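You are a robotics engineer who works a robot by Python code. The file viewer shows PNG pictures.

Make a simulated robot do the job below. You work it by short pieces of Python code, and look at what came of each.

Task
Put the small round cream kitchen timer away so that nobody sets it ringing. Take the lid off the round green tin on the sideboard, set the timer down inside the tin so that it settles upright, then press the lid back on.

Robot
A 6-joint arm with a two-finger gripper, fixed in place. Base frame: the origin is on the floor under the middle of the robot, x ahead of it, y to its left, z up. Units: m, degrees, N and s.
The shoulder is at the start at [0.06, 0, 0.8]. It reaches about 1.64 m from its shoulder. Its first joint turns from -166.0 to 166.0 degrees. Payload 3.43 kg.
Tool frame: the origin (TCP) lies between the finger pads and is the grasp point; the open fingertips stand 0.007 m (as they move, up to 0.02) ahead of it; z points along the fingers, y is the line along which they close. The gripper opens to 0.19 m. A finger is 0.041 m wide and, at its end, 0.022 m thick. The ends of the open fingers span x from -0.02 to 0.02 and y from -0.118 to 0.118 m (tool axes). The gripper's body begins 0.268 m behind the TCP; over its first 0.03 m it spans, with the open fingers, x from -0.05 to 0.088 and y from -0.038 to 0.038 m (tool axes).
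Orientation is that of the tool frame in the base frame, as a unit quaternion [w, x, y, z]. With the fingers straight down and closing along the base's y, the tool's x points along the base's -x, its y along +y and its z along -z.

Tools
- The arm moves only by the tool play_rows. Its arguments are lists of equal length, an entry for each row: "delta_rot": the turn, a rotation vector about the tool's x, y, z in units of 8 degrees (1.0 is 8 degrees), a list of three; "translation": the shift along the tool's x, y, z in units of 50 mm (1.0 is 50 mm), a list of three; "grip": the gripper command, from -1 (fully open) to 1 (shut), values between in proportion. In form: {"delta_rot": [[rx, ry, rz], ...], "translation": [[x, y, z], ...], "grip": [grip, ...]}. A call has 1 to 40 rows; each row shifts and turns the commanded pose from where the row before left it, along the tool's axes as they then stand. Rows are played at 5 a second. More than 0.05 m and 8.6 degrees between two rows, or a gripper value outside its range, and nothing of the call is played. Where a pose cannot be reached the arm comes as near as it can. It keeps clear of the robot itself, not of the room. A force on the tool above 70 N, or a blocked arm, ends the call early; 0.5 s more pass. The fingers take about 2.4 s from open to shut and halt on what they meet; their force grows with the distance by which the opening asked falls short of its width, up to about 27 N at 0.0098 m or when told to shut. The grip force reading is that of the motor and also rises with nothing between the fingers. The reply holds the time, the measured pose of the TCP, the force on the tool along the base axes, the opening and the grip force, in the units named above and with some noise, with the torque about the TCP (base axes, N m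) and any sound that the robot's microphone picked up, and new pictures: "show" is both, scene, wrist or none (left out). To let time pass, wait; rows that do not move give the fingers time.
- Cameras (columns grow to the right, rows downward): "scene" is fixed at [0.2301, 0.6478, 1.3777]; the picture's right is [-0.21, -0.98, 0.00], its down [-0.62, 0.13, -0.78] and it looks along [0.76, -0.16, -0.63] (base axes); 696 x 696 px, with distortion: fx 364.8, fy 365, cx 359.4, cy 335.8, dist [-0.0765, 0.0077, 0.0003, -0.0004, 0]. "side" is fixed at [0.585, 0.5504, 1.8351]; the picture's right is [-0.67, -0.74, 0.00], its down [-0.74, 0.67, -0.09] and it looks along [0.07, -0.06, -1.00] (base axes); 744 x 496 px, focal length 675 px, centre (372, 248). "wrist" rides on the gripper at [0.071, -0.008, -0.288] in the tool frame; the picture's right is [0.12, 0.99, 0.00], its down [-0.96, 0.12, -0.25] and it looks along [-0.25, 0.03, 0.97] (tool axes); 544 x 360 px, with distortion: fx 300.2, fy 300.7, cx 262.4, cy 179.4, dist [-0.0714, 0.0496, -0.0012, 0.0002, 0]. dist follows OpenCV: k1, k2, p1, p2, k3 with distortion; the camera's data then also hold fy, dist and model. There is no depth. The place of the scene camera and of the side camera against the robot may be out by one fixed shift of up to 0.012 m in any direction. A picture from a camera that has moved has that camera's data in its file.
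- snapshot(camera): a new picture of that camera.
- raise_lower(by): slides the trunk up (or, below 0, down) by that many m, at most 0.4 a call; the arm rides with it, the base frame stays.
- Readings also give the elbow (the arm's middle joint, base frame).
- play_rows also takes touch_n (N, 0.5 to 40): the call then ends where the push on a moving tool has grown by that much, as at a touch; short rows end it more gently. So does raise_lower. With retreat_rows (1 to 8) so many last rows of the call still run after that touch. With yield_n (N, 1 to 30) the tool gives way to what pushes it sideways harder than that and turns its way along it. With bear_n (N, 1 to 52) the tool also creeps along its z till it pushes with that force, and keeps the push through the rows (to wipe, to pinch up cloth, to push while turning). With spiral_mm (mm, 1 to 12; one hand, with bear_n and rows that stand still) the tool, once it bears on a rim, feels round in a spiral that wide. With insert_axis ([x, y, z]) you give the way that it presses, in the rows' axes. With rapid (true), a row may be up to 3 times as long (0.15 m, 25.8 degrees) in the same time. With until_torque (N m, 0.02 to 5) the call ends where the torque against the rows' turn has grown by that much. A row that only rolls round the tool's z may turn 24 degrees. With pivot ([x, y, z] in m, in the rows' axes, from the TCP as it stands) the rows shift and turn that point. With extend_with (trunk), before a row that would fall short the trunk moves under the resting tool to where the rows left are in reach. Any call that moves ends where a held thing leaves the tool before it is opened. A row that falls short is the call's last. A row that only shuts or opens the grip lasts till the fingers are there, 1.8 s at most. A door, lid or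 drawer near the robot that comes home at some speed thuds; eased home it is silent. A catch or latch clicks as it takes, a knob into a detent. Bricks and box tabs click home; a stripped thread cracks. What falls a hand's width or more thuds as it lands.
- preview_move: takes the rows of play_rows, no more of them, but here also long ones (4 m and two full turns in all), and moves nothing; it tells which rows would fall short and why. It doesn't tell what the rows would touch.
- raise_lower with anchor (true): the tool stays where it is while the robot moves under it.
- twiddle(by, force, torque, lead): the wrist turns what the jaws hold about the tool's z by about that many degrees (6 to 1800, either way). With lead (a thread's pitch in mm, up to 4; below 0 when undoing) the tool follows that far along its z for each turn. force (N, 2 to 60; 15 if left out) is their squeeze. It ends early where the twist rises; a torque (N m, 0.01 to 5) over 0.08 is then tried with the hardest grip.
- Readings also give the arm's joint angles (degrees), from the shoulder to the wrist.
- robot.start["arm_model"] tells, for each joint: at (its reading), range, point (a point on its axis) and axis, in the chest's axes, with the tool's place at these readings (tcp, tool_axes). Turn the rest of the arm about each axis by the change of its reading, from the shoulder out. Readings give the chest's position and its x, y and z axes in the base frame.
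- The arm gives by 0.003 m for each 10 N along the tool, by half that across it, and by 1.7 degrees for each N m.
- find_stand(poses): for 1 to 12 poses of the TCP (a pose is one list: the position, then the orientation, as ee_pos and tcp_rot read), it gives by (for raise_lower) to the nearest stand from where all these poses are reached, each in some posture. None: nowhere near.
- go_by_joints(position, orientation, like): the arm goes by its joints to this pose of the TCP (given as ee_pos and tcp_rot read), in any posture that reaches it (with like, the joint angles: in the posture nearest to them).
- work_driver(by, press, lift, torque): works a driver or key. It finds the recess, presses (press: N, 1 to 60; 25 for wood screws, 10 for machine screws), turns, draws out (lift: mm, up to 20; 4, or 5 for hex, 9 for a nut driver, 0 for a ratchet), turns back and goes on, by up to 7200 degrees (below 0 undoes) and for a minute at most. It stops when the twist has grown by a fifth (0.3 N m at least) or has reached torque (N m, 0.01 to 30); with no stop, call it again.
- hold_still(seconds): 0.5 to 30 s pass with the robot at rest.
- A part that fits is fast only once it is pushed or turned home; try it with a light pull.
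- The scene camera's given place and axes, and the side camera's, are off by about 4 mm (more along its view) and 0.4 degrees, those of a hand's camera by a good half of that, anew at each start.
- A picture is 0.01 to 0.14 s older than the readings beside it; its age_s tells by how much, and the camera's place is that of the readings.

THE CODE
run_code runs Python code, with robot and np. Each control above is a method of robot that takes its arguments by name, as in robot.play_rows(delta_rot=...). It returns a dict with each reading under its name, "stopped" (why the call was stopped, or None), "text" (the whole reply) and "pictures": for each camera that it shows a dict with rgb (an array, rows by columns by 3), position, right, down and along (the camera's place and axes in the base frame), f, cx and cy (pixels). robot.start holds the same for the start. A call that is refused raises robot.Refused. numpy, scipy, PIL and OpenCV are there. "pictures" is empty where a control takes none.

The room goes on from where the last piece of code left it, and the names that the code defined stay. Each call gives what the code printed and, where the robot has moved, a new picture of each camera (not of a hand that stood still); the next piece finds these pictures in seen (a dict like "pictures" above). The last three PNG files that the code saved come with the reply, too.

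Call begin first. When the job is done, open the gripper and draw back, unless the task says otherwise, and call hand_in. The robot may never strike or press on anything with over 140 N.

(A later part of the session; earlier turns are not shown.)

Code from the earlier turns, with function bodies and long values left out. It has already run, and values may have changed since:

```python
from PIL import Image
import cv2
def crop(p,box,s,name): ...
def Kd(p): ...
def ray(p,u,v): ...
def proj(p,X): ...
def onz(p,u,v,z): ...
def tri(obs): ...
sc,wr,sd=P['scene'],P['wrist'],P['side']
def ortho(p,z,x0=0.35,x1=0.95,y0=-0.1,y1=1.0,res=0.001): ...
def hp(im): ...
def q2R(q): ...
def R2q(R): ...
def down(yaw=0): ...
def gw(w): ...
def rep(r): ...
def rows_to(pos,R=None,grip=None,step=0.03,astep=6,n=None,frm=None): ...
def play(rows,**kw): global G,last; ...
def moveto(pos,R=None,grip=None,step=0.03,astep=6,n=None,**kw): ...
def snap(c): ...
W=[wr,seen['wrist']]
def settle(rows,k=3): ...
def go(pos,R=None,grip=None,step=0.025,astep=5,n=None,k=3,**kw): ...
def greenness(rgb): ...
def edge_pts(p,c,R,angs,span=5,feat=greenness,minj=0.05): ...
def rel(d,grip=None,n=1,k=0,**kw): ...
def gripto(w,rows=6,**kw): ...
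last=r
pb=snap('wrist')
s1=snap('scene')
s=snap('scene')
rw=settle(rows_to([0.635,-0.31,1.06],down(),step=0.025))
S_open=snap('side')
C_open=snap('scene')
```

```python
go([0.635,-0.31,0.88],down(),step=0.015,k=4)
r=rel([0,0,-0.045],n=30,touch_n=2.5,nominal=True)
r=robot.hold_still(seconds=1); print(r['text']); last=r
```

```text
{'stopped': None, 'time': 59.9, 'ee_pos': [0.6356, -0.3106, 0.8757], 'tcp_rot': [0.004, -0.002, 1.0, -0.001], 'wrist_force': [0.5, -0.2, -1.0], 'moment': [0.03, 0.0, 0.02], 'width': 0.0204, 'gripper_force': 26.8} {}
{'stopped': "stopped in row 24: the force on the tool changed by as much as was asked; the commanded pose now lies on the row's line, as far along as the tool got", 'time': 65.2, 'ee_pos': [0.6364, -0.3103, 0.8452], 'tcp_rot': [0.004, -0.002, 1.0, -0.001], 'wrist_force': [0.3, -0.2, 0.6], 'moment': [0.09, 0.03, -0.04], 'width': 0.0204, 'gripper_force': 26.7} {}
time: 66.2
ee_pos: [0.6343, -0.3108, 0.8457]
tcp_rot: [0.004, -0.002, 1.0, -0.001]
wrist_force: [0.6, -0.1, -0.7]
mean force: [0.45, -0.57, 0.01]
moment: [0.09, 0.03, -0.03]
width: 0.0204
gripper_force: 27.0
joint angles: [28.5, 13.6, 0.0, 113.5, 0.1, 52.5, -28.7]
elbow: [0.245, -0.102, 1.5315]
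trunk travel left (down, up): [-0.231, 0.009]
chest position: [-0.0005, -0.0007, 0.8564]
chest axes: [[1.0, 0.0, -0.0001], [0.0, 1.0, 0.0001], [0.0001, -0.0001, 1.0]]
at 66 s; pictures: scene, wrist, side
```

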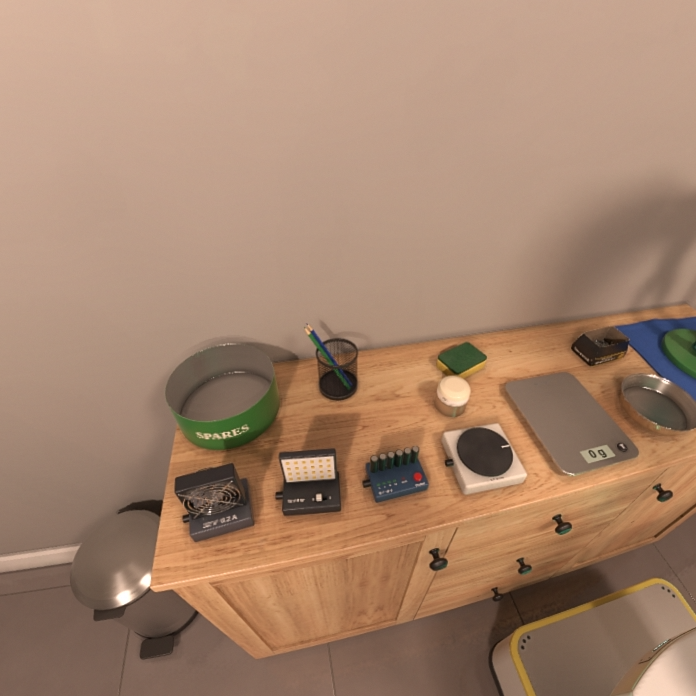

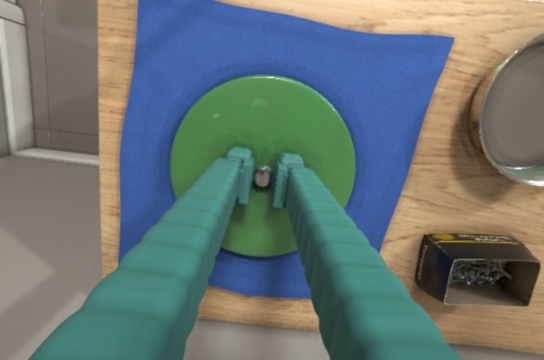

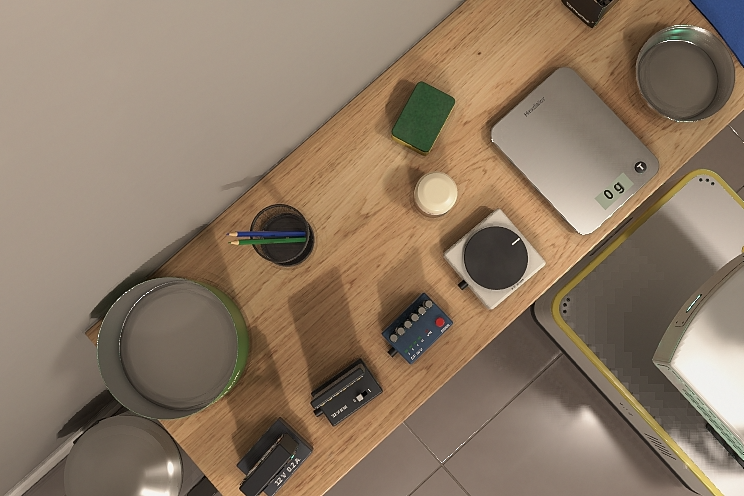

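```python
LIDPARK=np.array(last['ee_pos'])
gripto(0.05,6)
L0=snap('wrist')
rel([0,0,0.05],n=5,k=2,nominal=True)
L1=snap('wrist')
go([0.635,-0.30,1.0],down(),k=0,grip=gw(0.11))
go([0.60,0.25,1.0],down(),step=0.035,k=4)
T=[snap('wrist')]
go([0.60,0.37,1.0],down(),k=4,grip=gw(0.13))
T.append(snap('wrist'))
go([0.65,0.37,0.95],down(),k=4)
T.append(snap('wrist'))
Image.fromarray(np.vstack([L0['rgb'],L1['rgb']])).save('a.png')
Image.fromarray(np.vstack([t['rgb'] for t in T[:2]])).save('b.png')
```

```text
{'stopped': None, 'time': 68.5, 'ee_pos': [0.6343, -0.3106, 0.8462], 'tcp_rot': [0.003, -0.002, 1.0, 0.001], 'wrist_force': [0.0, -0.6, 0.5], 'moment': [-0.01, -0.03, 0.0], 'width': 0.0496, 'gripper_force': 0.2} {}
{'stopped': None, 'time': 70.0, 'ee_pos': [0.6347, -0.3094, 0.8966], 'tcp_rot': [0.003, -0.002, 1.0, 0.0], 'wrist_force': [0.4, -1.0, 0.3], 'moment': [-0.01, -0.01, -0.01], 'width': 0.0496, 'gripper_force': 0.1} {}
{'stopped': None, 'time': 71.5, 'ee_pos': [0.6344, -0.2997, 0.9984], 'tcp_rot': [0.0, -0.002, 1.0, -0.001], 'wrist_force': [0.1, 0.7, 0.4], 'moment': [0.0, 0.01, 0.06], 'width': 0.1097, 'gripper_force': 0.0} {}
{'stopped': None, 'time': 75.5, 'ee_pos': [0.6047, 0.2503, 0.9956], 'tcp_rot': [-0.001, 0.002, 1.0, 0.0], 'wrist_force': [-0.7, -0.2, -0.3], 'moment': [0.01, 0.02, -0.02], 'width': 0.1097, 'gripper_force': 0.0} {}
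{'stopped': None, 'time': 77.4, 'ee_pos': [0.6004, 0.3727, 1.0038], 'tcp_rot': [0.001, -0.001, 1.0, 0.0], 'wrist_force': [0.3, -0.2, 0.4], 'moment': [0.0, 0.01, -0.02], 'width': 0.1296, 'gripper_force': 0.0} {}
{'stopped': None, 'time': 78.9, 'ee_pos': [0.65, 0.3674, 0.9503], 'tcp_rot': [0.001, 0.002, 1.0, -0.001], 'wrist_force': [-1.0, 0.4, -0.5], 'moment': [-0.01, 0.01, 0.01], 'width': 0.1296, 'gripper_force': 0.0} {}
at 79 s; pictures: scene, wrist, side, a.png, b.png
```

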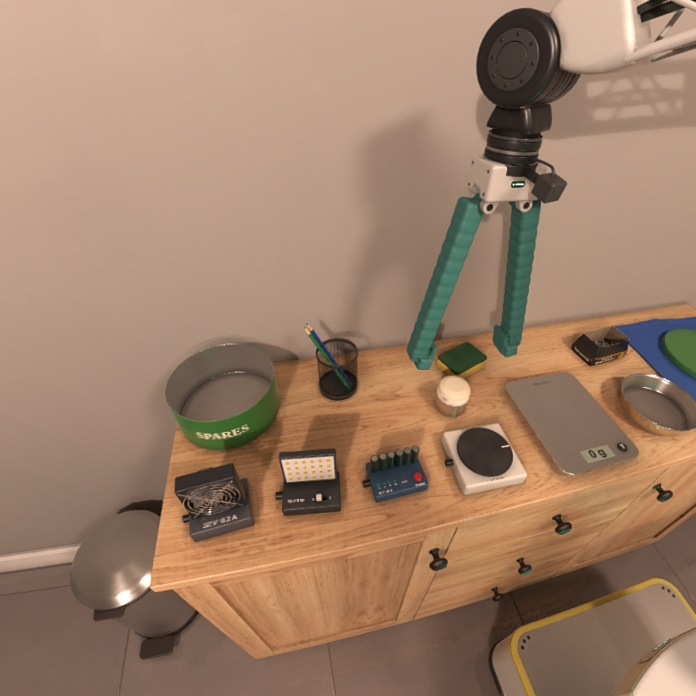

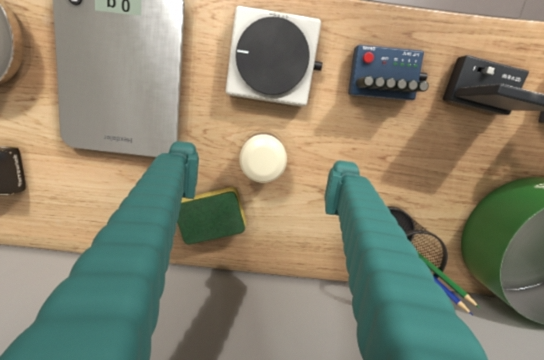

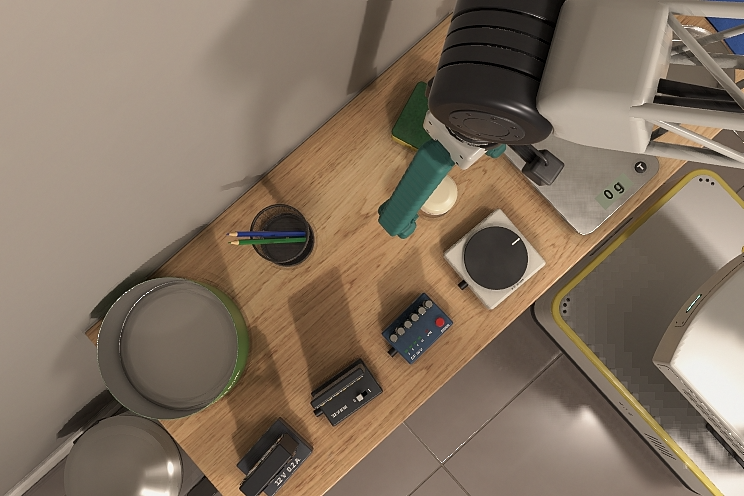

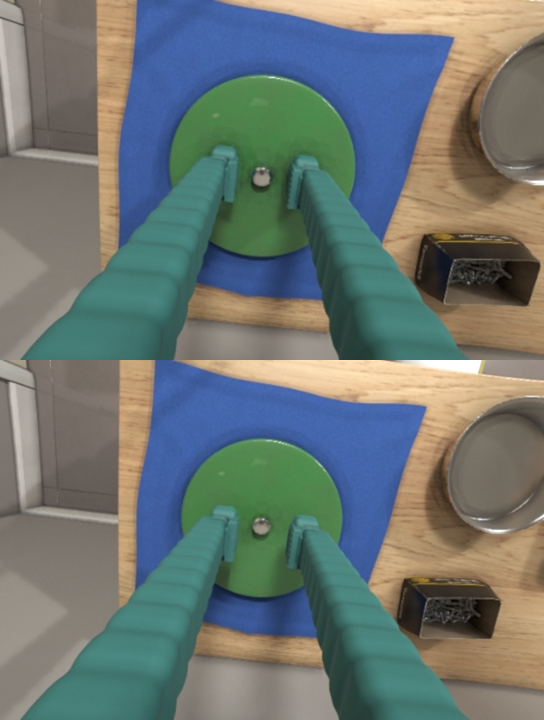

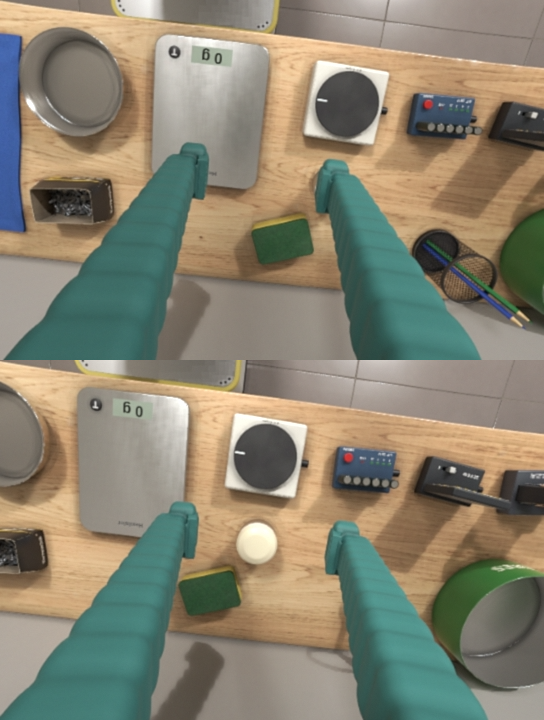

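```python
ims=[];views=[W[0],W[1],W[2],W[3],W[4],T[1],T[2]];offs=[]
for p in views:
    u,v=proj(p,[0.65,0.37,0.85])[0]; b=(int(u)-32,int(v)-32); offs.append(b)
    im=Image.fromarray(p['rgb']).crop((b[0],b[1],b[0]+64,b[1]+64)).resize((384,384),Image.BICUBIC); ims.append(np.array(im))
u,v=proj(C_open,[0.65,0.37,0.85])[0]; b=(int(u)-32,int(v)-32); offs.append(b)
ims.append(np.array(Image.fromarray(C_open['rgb']).crop((b[0],b[1],b[0]+64,b[1]+64)).resize((384,384),Image.BICUBIC)))
Image.fromarray(np.vstack([np.hstack(ims[i:i+4]) for i in range(0,len(ims),4)])).save('a.png'); print(offs)
# table height from wrist-only pairs
for z in np.arange(0.795,0.825,0.005):
    out=[]
    for A,B,bx in((W[0],W[4],(0.60,0.70,0.46,0.53)),(W[2],W[0],(0.69,0.78,0.06,0.20)),(W[9],W[0],(0.60,0.68,0.5,0.68))):
        a=hp(ortho(A,z,*bx,res=0.0005));b=hp(ortho(B,z,bx[0]-.015,bx[1]+.015,bx[2]-.015,bx[3]+.015,res=0.0005))
        m=cv2.matchTemplate(b,a,cv2.TM_CCOEFF_NORMED); i=np.unravel_index(m.argmax(),m.shape); out.append((round(float(m.max()),2),(i[0]-30)/2,(i[1]-30)/2))
    print(round(z,3),out)
```

```text
[(207, 30), (216, 91), (484, 156), (231, 123), (77, 92), (225, 152), (232, 127), (422, 362)]
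0.795 [(0.82, np.float64(-2.0), np.float64(1.5)), (0.1, np.float64(10.5), np.float64(12.5)), (0.89, np.float64(1.0), np.float64(-3.5))]
0.8 [(0.82, np.float64(-1.0), np.float64(-0.5)), (0.1, np.float64(9.0), np.float64(6.5)), (0.9, np.float64(0.5), np.float64(0.5))]
0.805 [(0.81, np.float64(0.0), np.float64(-2.0)), (0.1, np.float64(8.0), np.float64(2.0)), (0.89, np.float64(0.0), np.float64(4.0))]
0.81 [(0.81, np.float64(1.5), np.float64(-4.0)), (0.09, np.float64(6.5), np.float64(-1.5)), (0.88, np.float64(-0.5), np.float64(8.0))]
0.815 [(0.81, np.float64(2.5), np.float64(-6.0)), (0.09, np.float64(5.0), np.float64(-4.5)), (0.87, np.float64(-0.5), np.float64(11.5))]
0.82 [(0.81, np.float64(3.5), np.float64(-7.5)), (0.12, np.float64(3.0), np.float64(12.0)), (0.87, np.float64(-1.0), np.float64(15.0))]
at 79 s; pictures: a.png
```

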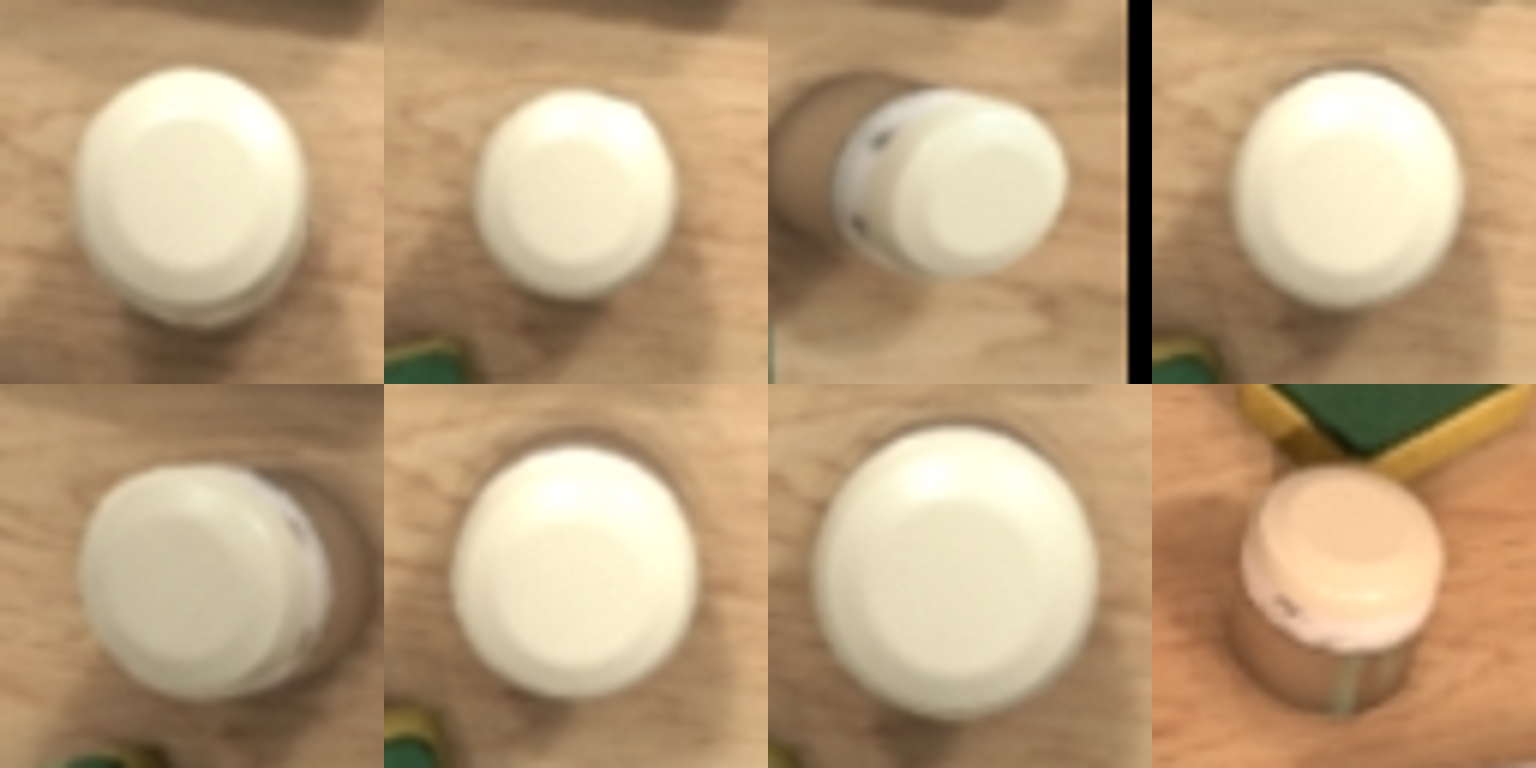

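```python
cs=[(188,193),(574-384,200),(979-768,198),(1345-1152,201),(182,580-384),(574-384,592-384),(955-768,587-384)]
obs=[(p,o[0]+c[0]/6-.5,o[1]+c[1]/6-.5) for p,o,c in zip(views,offs,cs)]
X,res=tri(obs);print(X,res)
for z in (0.84,0.85):
    a=onz(T[2],232+46/6-.5,127+190/6-.5,z);b=onz(T[2],232+331/6-.5,127+190/6-.5,z);print(a,b,np.linalg.norm(a-b))
# overlay rings on the oblique views
def ring(p,c,R,z): 
    a=np.radians(np.arange(0,361,10)); return proj(p,np.stack([c[0]+R*np.cos(a),c[1]+R*np.sin(a),np.full_like(a,z)],1))
ims=[]
for p in (W[2],W[4]):
    u,v=proj(p,[0.65,0.37,0.84])[0]; b=(int(u)-40,int(v)-40)
    im=np.array(Image.fromarray(p['rgb']).crop((b[0],b[1],b[0]+80,b[1]+80)).resize((640,640),Image.BICUBIC))
    for z,col in ((0.802,(255,0,0)),(0.835,(0,0,255))):
        cv2.polylines(im,[((ring(p,X,0.032,z)-b+.5)*8).astype(np.int32)],True,col,1)
    ims.append(im)
Image.fromarray(np.hstack(ims)).save('a.png')
```

```text
[0.6499 0.3684 0.8562] [array([-0.1,  0.2]), array([0.4, 0.1]), array([-0. ,  0.2]), array([-0.4, -0.3]), array([-0.4,  0.5]), array([-0. , -0.6]), array([ 0.6, -0.4])]
[0.65412298 0.33626375 0.84      ] [0.64674421 0.39968359 0.84      ] 0.06384764979946748
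[0.65222447 0.33685541 0.85      ] [0.64503118 0.39868098 0.85      ] 0.06224263095081318
at 79 s; pictures: a.png
```

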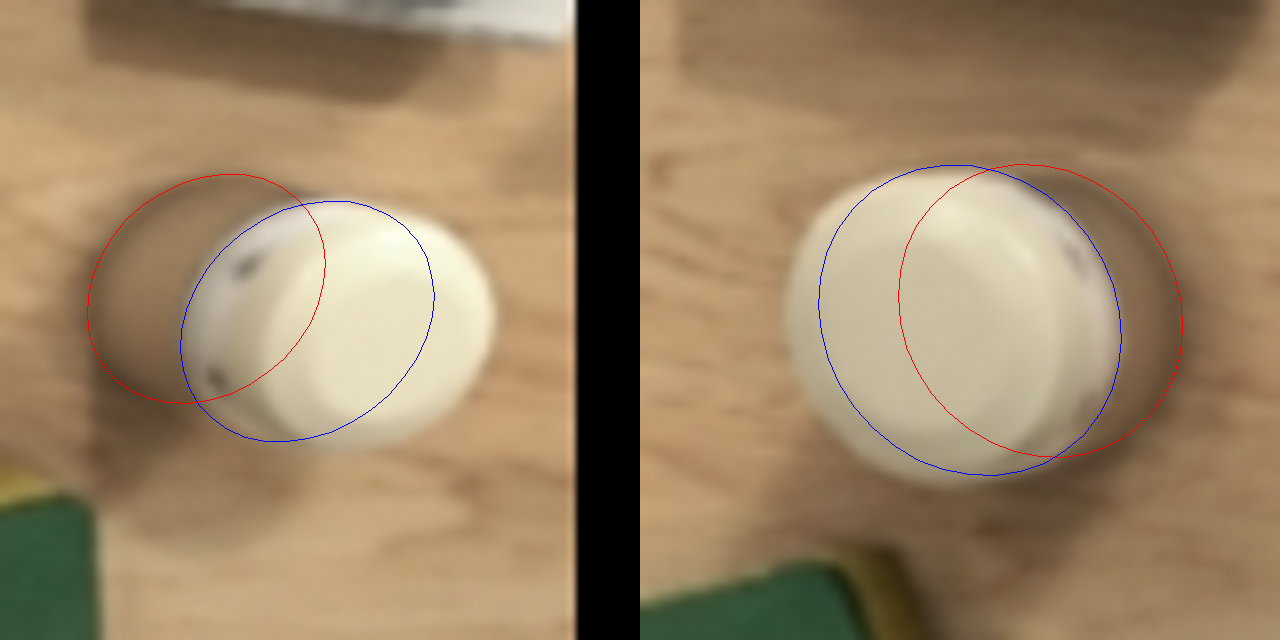

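```python
go([0.65,0.3684,0.90],down(),grip=gw(0.10),step=0.012,k=4)
go([0.65,0.3684,0.836],down(),step=0.006,k=3,touch_n=4)
pb=snap('wrist'); s=snap('scene')
crop(pb,(170,110,360,250),5,'a.png'); crop(s,(390,320,520,440),7,'b.png')
```

```text
{'stopped': None, 'time': 80.8, 'ee_pos': [0.6488, 0.3678, 0.8999], 'tcp_rot': [-0.001, -0.001, 1.0, 0.002], 'wrist_force': [0.0, -0.3, -0.4], 'moment': [0.02, -0.02, -0.01], 'width': 0.0996, 'gripper_force': 0.1} {}
{'stopped': "stopped in row 6: the force on the tool changed by as much as was asked; the commanded pose now lies on the row's line, as far along as the tool got", 'time': 82.7, 'ee_pos': [0.6491, 0.3684, 0.8744], 'tcp_rot': [-0.001, -0.001, 1.0, 0.002], 'wrist_force': [-0.1, 0.4, 0.7], 'moment': [0.09, 0.02, -0.02], 'width': 0.0996, 'gripper_force': 0.3} {}
at 83 s; pictures: scene, wrist, side, a.png, b.png
```

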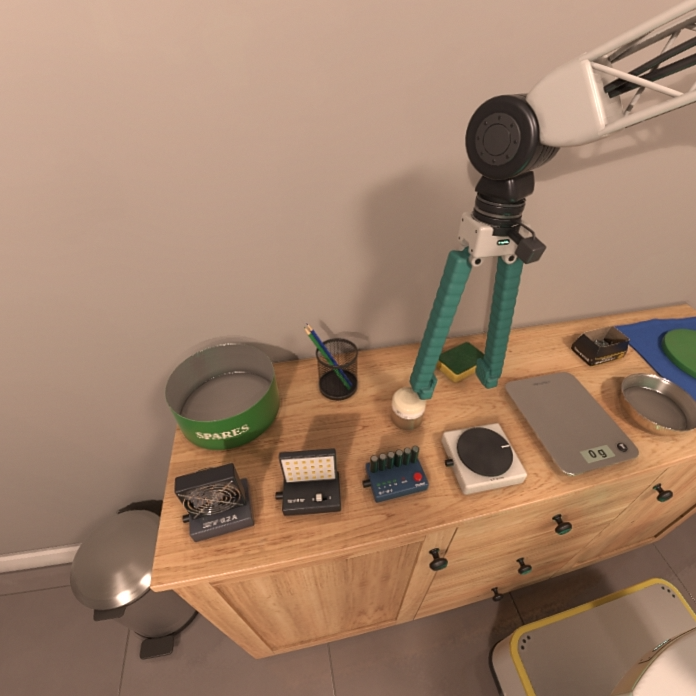

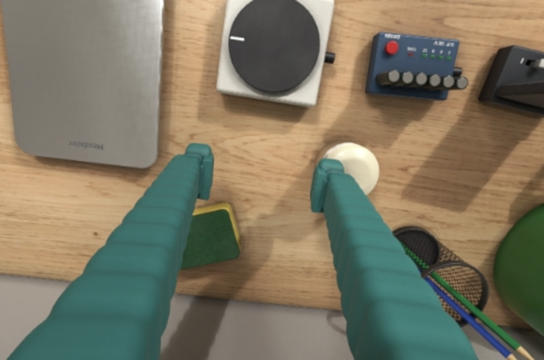

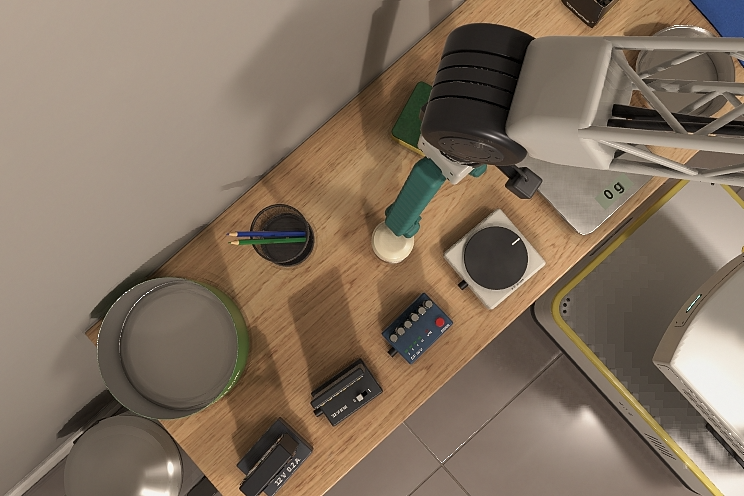

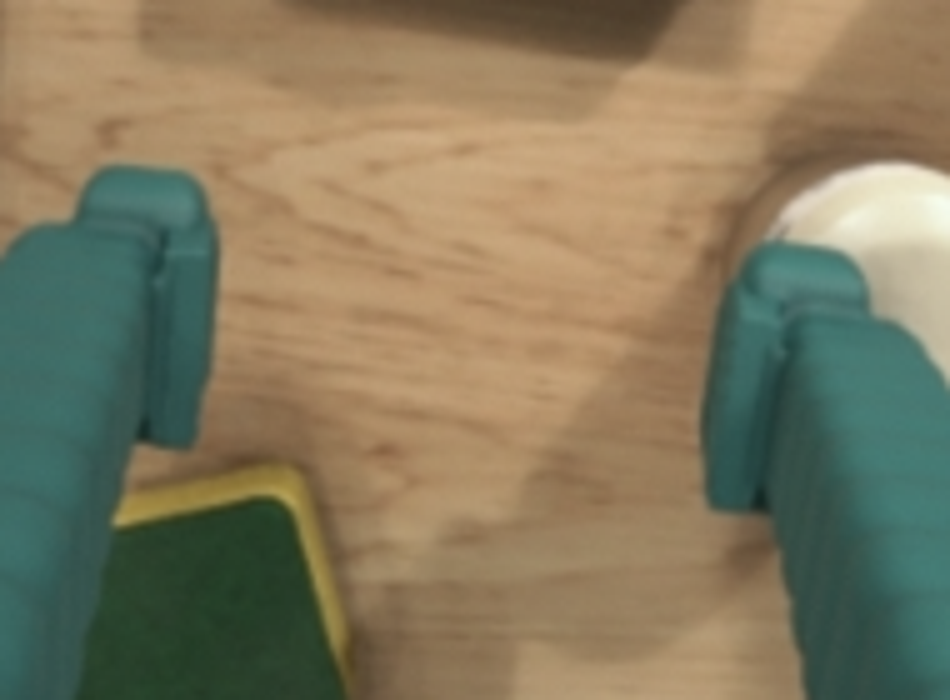

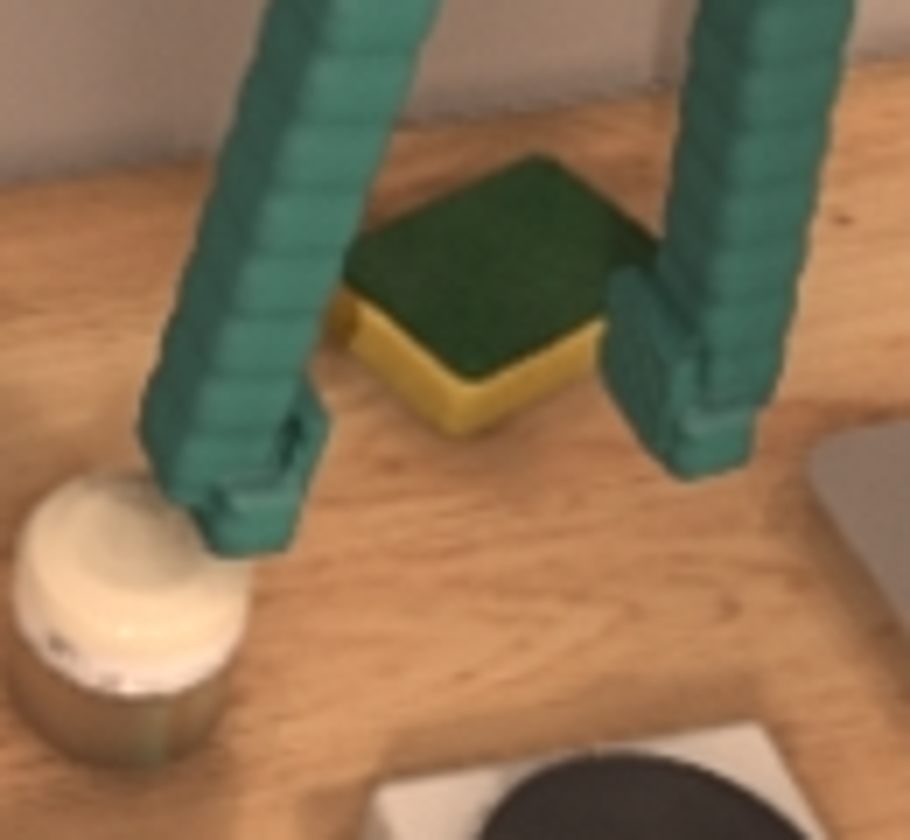

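```python
rel([0,0,0.07],n=7,k=3,nominal=True)
a=snap('side'); b=snap('wrist')
r=robot.hold_still(seconds=2); rep(r); last=r
c=snap('side'); d=snap('wrist')
go([0.635,0.46,0.95],down(),grip=gw(0.11),step=0.02,k=4)
e=snap('wrist')
Image.fromarray(np.vstack([b['rgb'],d['rgb']])).save('a.png')
crop(e,(200,100,330,220),7,'b.png')
```

```text
{'stopped': None, 'time': 84.8, 'ee_pos': [0.649, 0.3694, 0.9442], 'tcp_rot': [0.0, -0.001, 1.0, 0.002], 'wrist_force': [0.0, 0.2, -0.2], 'moment': [0.04, 0.0, 0.03], 'width': 0.0996, 'gripper_force': 0.0} {}
{'stopped': None, 'time': 86.8, 'ee_pos': [0.6491, 0.3694, 0.9441], 'tcp_rot': [-0.001, -0.001, 1.0, 0.002], 'wrist_force': [0.3, -0.6, 0.1], 'moment': [-0.01, -0.02, 0.0], 'width': 0.0996, 'gripper_force': 0.1} {}
{'stopped': None, 'time': 88.7, 'ee_pos': [0.6342, 0.4596, 0.95], 'tcp_rot': [-0.001, 0.0, 1.0, -0.004], 'wrist_force': [-0.9, 0.1, 0.4], 'moment': [-0.02, -0.01, 0.02], 'width': 0.1094, 'gripper_force': 0.1} {}
at 89 s; pictures: scene, wrist, side, a.png, b.png
```

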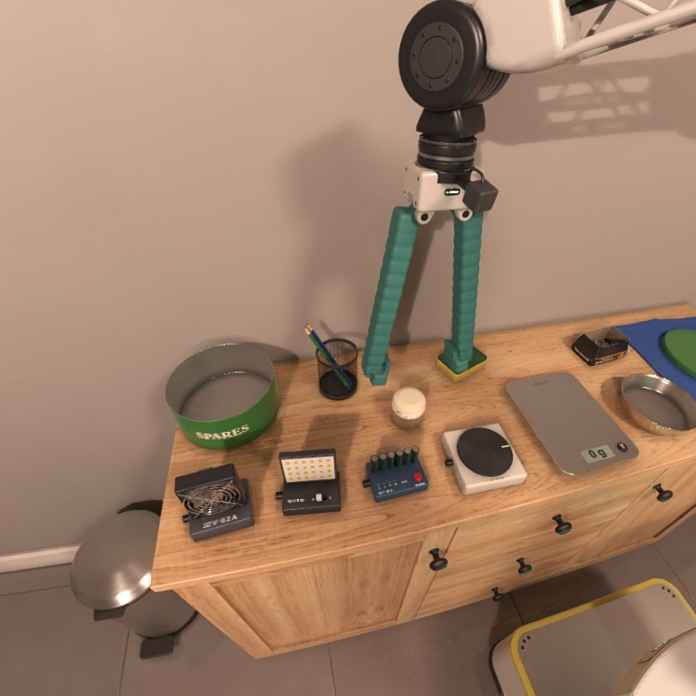

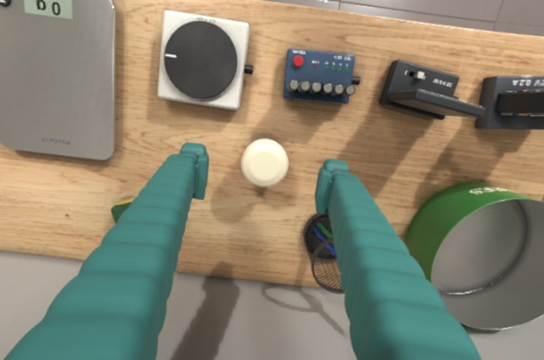

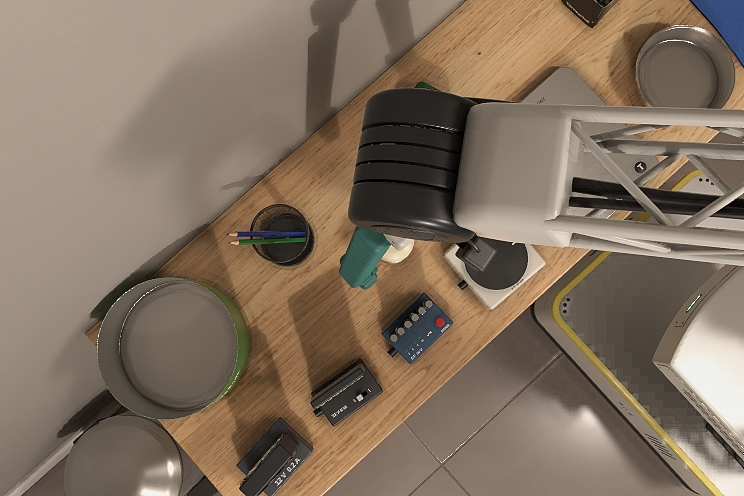

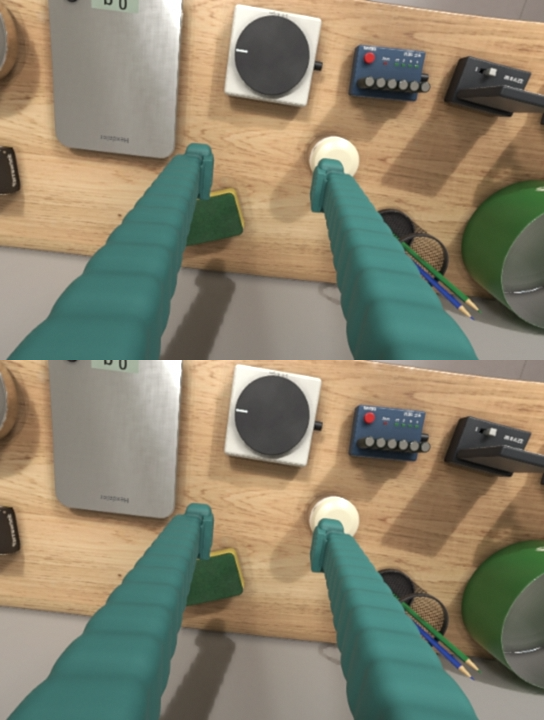

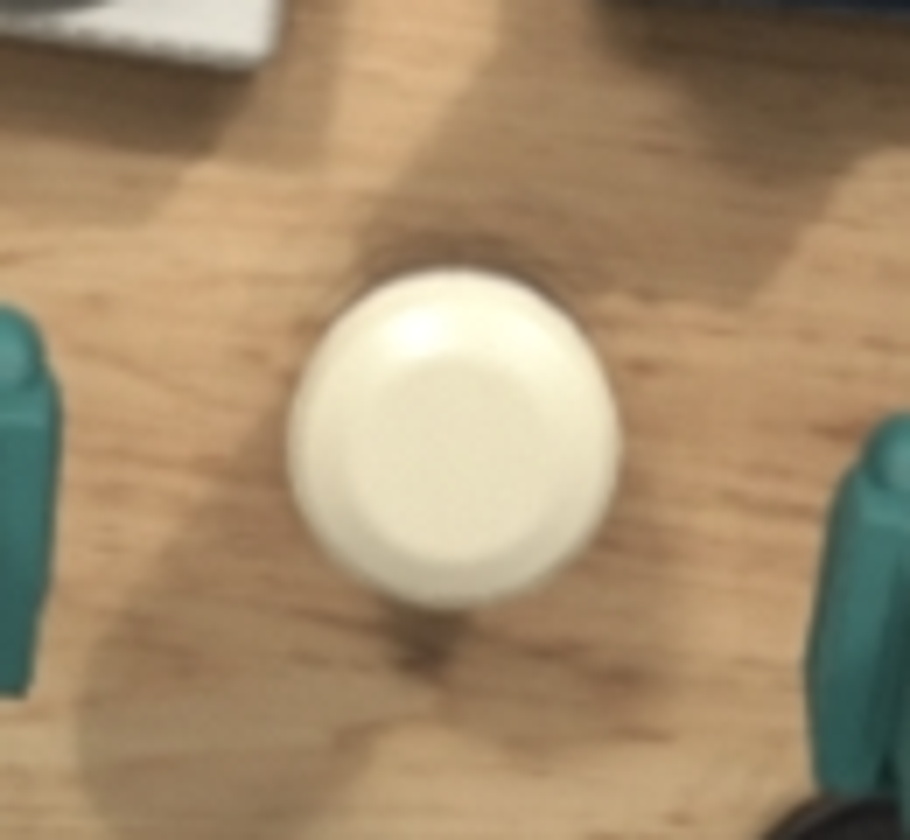

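```python
def find_timer(p,z=0.845):
    f=p['rgb'].astype('f4'); m=((f[...,1]/(f[...,0]+1)>0.93)&(f[...,1]>150)&(f[...,2]/(f[...,0]+1)<0.92)&(f[...,0]>=f[...,1]-3)).astype('u1')
    m=cv2.morphologyEx(m,cv2.MORPH_CLOSE,np.ones((5,5),'u1'))
    cs,_=cv2.findContours(m,cv2.RETR_EXTERNAL,cv2.CHAIN_APPROX_NONE)
    out=[]
    for c in cs:
        (u,v),r=cv2.minEnclosingCircle(c)
        if 15<r<45 and cv2.contourArea(c)/(np.pi*r*r)>0.7: out.append((onz(p,u,v,z).round(4),round(r,1)))
    return out
TM=onz(e,200+453/7-.5,100+458/7-.5,0.8562); print(TM,find_timer(e),find_timer(T[2]))
go([TM[0],TM[1],0.90],down(),grip=gw(0.10),step=0.012,k=4)
p=snap('wrist'); ft=find_timer(p); print(ft)
if len(ft)==1 and np.linalg.norm(ft[0][0][:2]-TM[:2])<0.006:
    go([TM[0],TM[1],0.836],down(),step=0.005,k=3,touch_n=3)
pb=snap('wrist'); s=snap('scene'); print(find_timer(pb))
crop(pb,(170,110,360,250),5,'a.png'); crop(s,(345,330,475,450),7,'b.png')
```

```text
[0.64086323 0.46342864 0.8562    ] [(array([0.6385, 0.4635, 0.845 ]), 22.8)] [(array([0.6481, 0.3679, 0.845 ]), 22.7)]
{'stopped': None, 'time': 90.6, 'ee_pos': [0.6404, 0.4634, 0.8992], 'tcp_rot': [-0.001, -0.001, 1.0, 0.001], 'wrist_force': [0.4, 0.1, 0.0], 'moment': [0.03, 0.01, 0.04], 'width': 0.0996, 'gripper_force': 0.0} {}
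[(array([0.6384, 0.4624, 0.845 ]), 26.3)]
{'stopped': None, 'time': 94.0, 'ee_pos': [0.6404, 0.464, 0.8371], 'tcp_rot': [-0.001, -0.001, 1.0, 0.001], 'wrist_force': [-0.1, -1.3, 0.5], 'moment': [0.02, -0.01, -0.01], 'width': 0.0996, 'gripper_force': 0.2} {}
[(array([0.6387, 0.4628, 0.845 ]), 32.5)]
at 94 s; pictures: scene, wrist, side, a.png, b.png
```

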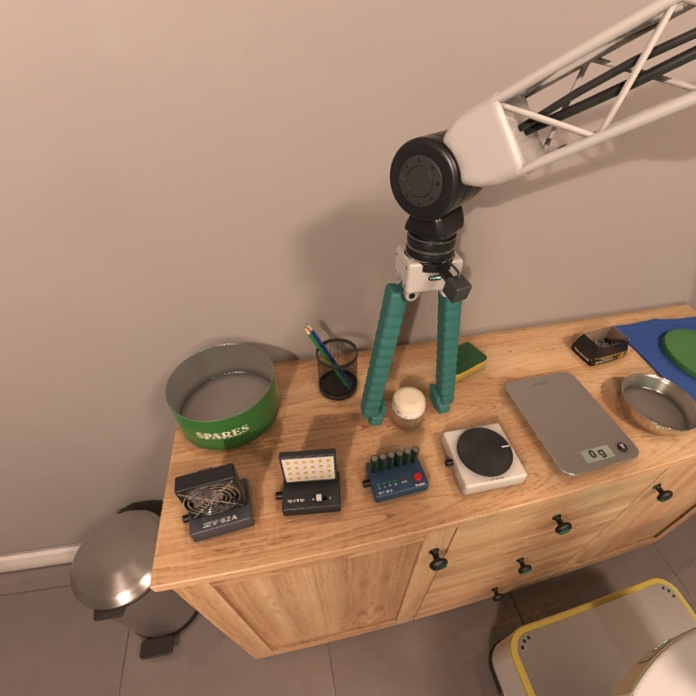

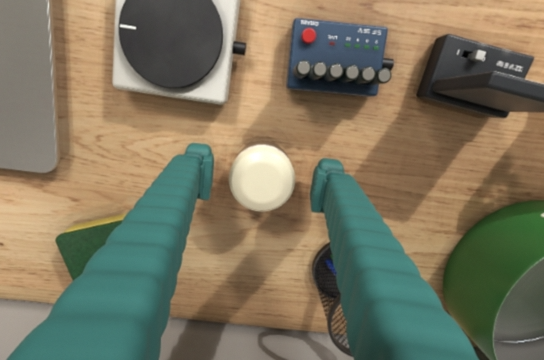

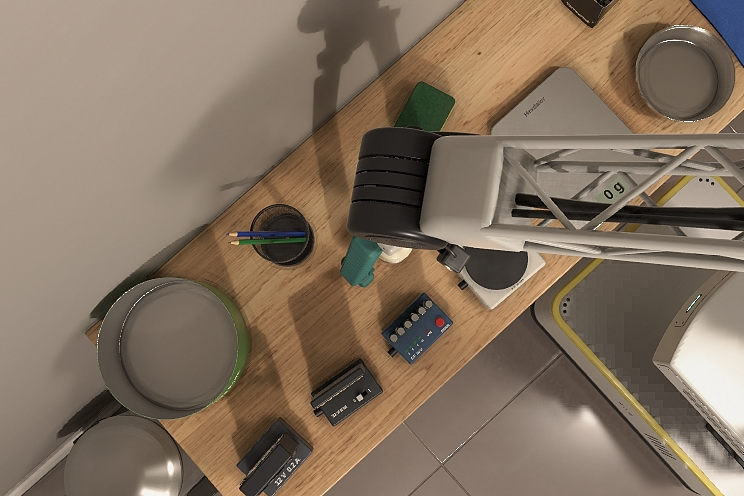

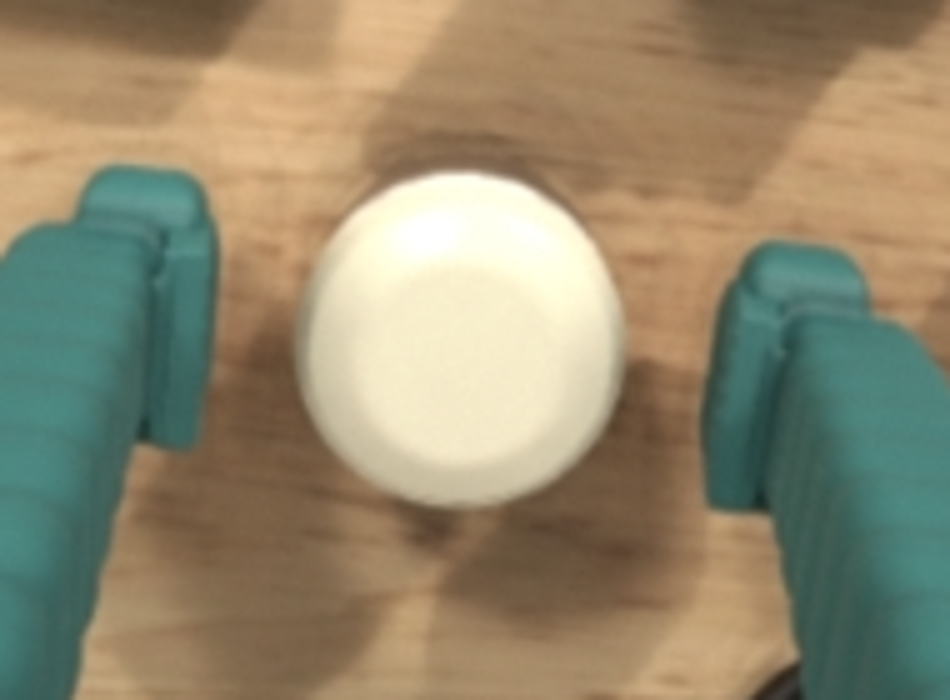

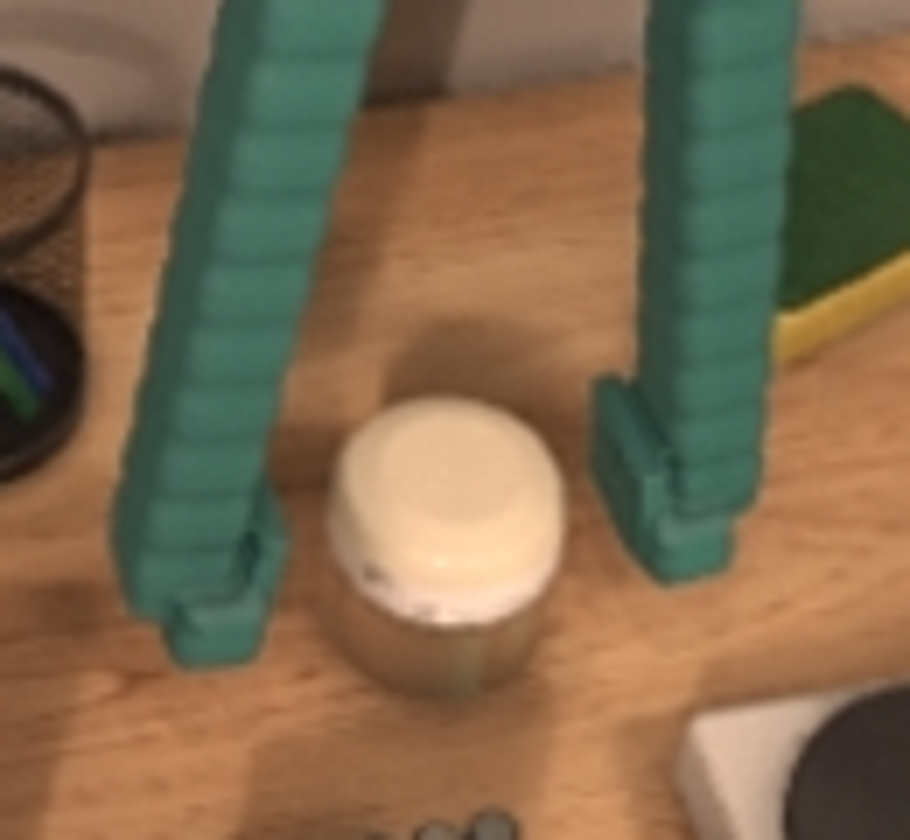

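```python
rel([0,0,-0.004],n=2,k=2,nominal=True,touch_n=3)
gripto(0.072,4)
gripto(0.053,6)
TG=np.array(last['ee_pos'])
if 0.055<last['width']<0.07:
    rel([0,0,0.03],n=6,k=3,nominal=True)
    r=robot.hold_still(seconds=1); print(r['text']); last=r
pb=snap('wrist'); s=snap('scene')
crop(pb,(170,110,360,250),5,'a.png'); crop(s,(345,330,475,450),7,'b.png')
```

```text
{'stopped': None, 'time': 95.0, 'ee_pos': [0.6397, 0.4627, 0.8313], 'tcp_rot': [-0.001, -0.001, 1.0, 0.001], 'wrist_force': [0.2, -0.9, -1.0], 'moment': [-0.02, 0.01, 0.01], 'width': 0.0996, 'gripper_force': 0.1} {}
{'stopped': None, 'time': 97.6, 'ee_pos': [0.6397, 0.4625, 0.8313], 'tcp_rot': [0.001, 0.001, 1.0, -0.001], 'wrist_force': [0.7, 0.0, -0.1], 'moment': [0.03, -0.01, -0.02], 'width': 0.0715, 'gripper_force': 0.0} {}
{'stopped': None, 'time': 100.0, 'ee_pos': [0.6397, 0.4625, 0.8315], 'tcp_rot': [0.001, 0.001, 1.0, -0.001], 'wrist_force': [-1.2, -1.0, 1.2], 'moment': [0.01, 0.02, -0.04], 'width': 0.0616, 'gripper_force': 20.5} {}
{'stopped': None, 'time': 101.9, 'ee_pos': [0.642, 0.4623, 0.8617], 'tcp_rot': [0.001, 0.001, 1.0, -0.002], 'wrist_force': [0.3, 0.0, -2.7], 'moment': [-0.03, 0.0, -0.01], 'width': 0.0616, 'gripper_force': 20.5} {}
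time: 102.9
ee_pos: [0.642, 0.4624, 0.8617]
tcp_rot: [0.001, 0.001, 1.0, -0.001]
wrist_force: [0.0, -0.9, -2.9]
mean force: [-0.19, -0.2, -1.67]
moment: [0.03, 0.04, 0.01]
width: 0.0616
gripper_force: 20.5
joint angles: [-38.5, 19.6, 0.0, 102.2, -0.1, 58.2, 38.7]
elbow: [0.2829, 0.1751, 1.5092]
trunk travel left (down, up): [-0.231, 0.009]
chest position: [-0.0005, -0.0004, 0.8564]
chest axes: [[1.0, 0.0, -0.0001], [0.0, 1.0, -0.0003], [0.0001, 0.0003, 1.0]]
at 103 s; pictures: scene, wrist, side, a.png, b.png
```

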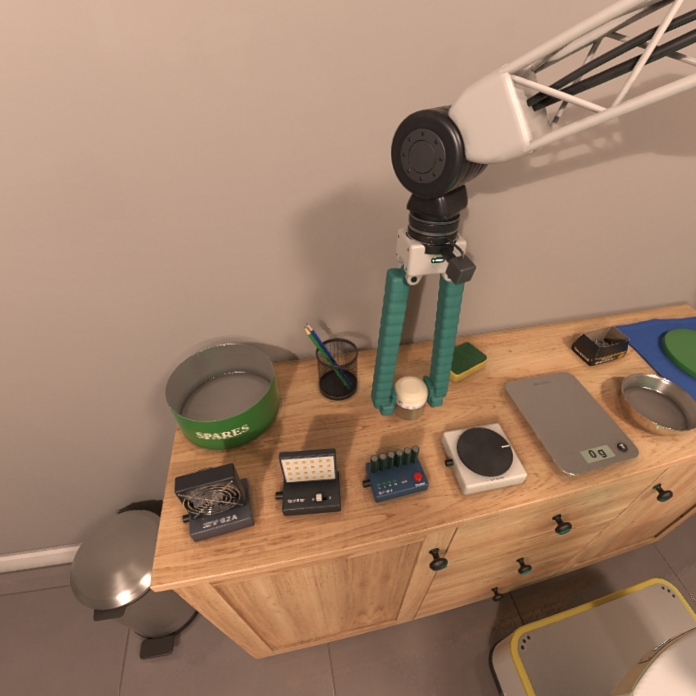

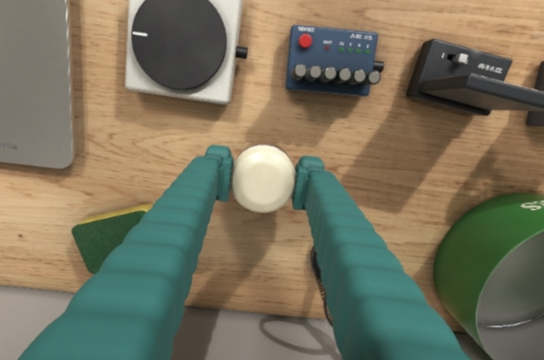

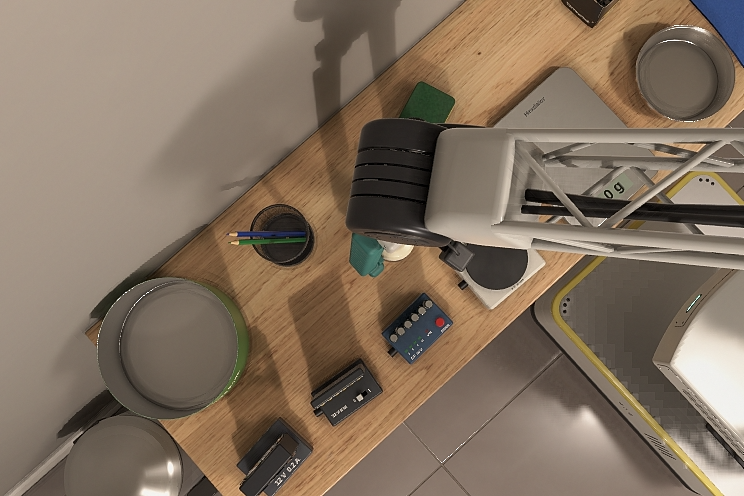

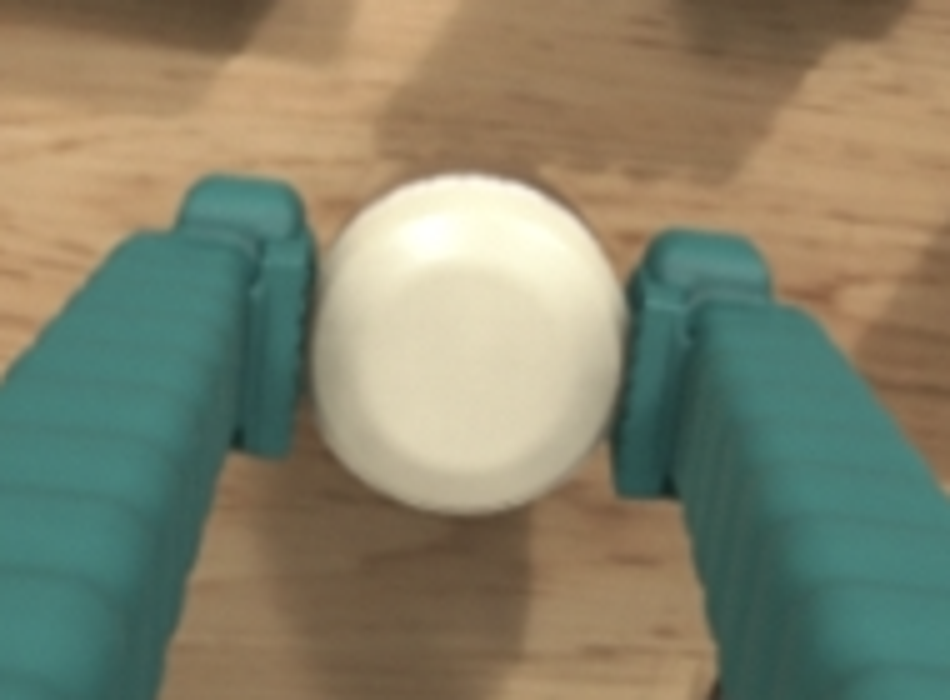

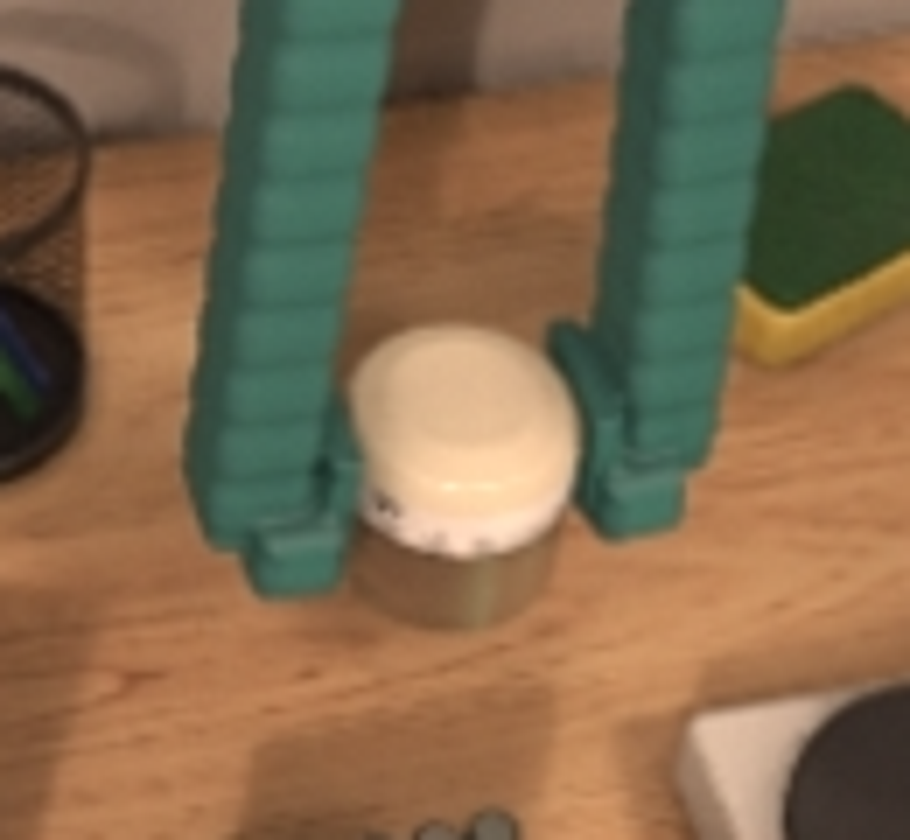

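```python
go([0.645,0.47,1.02],down(),step=0.02,k=0)
go([0.67,0.76,1.02],down(),step=0.022,k=0)
go([0.7347,0.7977,0.95],down(),step=0.012,k=4)
pb=snap('wrist'); s=snap('scene')
crop(s,(150,310,310,470),6,'b.png')
im=np.array(Image.fromarray(pb['rgb']).crop((150,60,380,270)).resize((920,840),Image.BICUBIC))
cv2.polylines(im,[((ring(pb,[0.7335,0.7975],0.0985,0.884)-[150,60]+.5)*4).astype(np.int32)],True,(255,0,0),1)
Image.fromarray(im).save('a.png')
```

```text
{'stopped': None, 'time': 105.0, 'ee_pos': [0.6453, 0.4715, 1.0227], 'tcp_rot': [0.001, 0.001, 1.0, -0.002], 'wrist_force': [-0.1, 0.0, -2.0], 'moment': [0.0, 0.0, -0.03], 'width': 0.0616, 'gripper_force': 21.0} {}
{'stopped': None, 'time': 108.3, 'ee_pos': [0.6677, 0.7599, 1.0187], 'tcp_rot': [-0.002, 0.001, 1.0, 0.003], 'wrist_force': [-0.2, -0.4, -2.3], 'moment': [0.02, 0.02, 0.02], 'width': 0.0616, 'gripper_force': 20.3} {}
{'stopped': None, 'time': 110.9, 'ee_pos': [0.7363, 0.7963, 0.9526], 'tcp_rot': [0.004, -0.003, 1.0, 0.002], 'wrist_force': [-0.6, -0.5, -2.6], 'moment': [-0.02, -0.02, -0.02], 'width': 0.0616, 'gripper_force': 20.3} {}
at 111 s; pictures: scene, wrist, side, b.png, a.png
```

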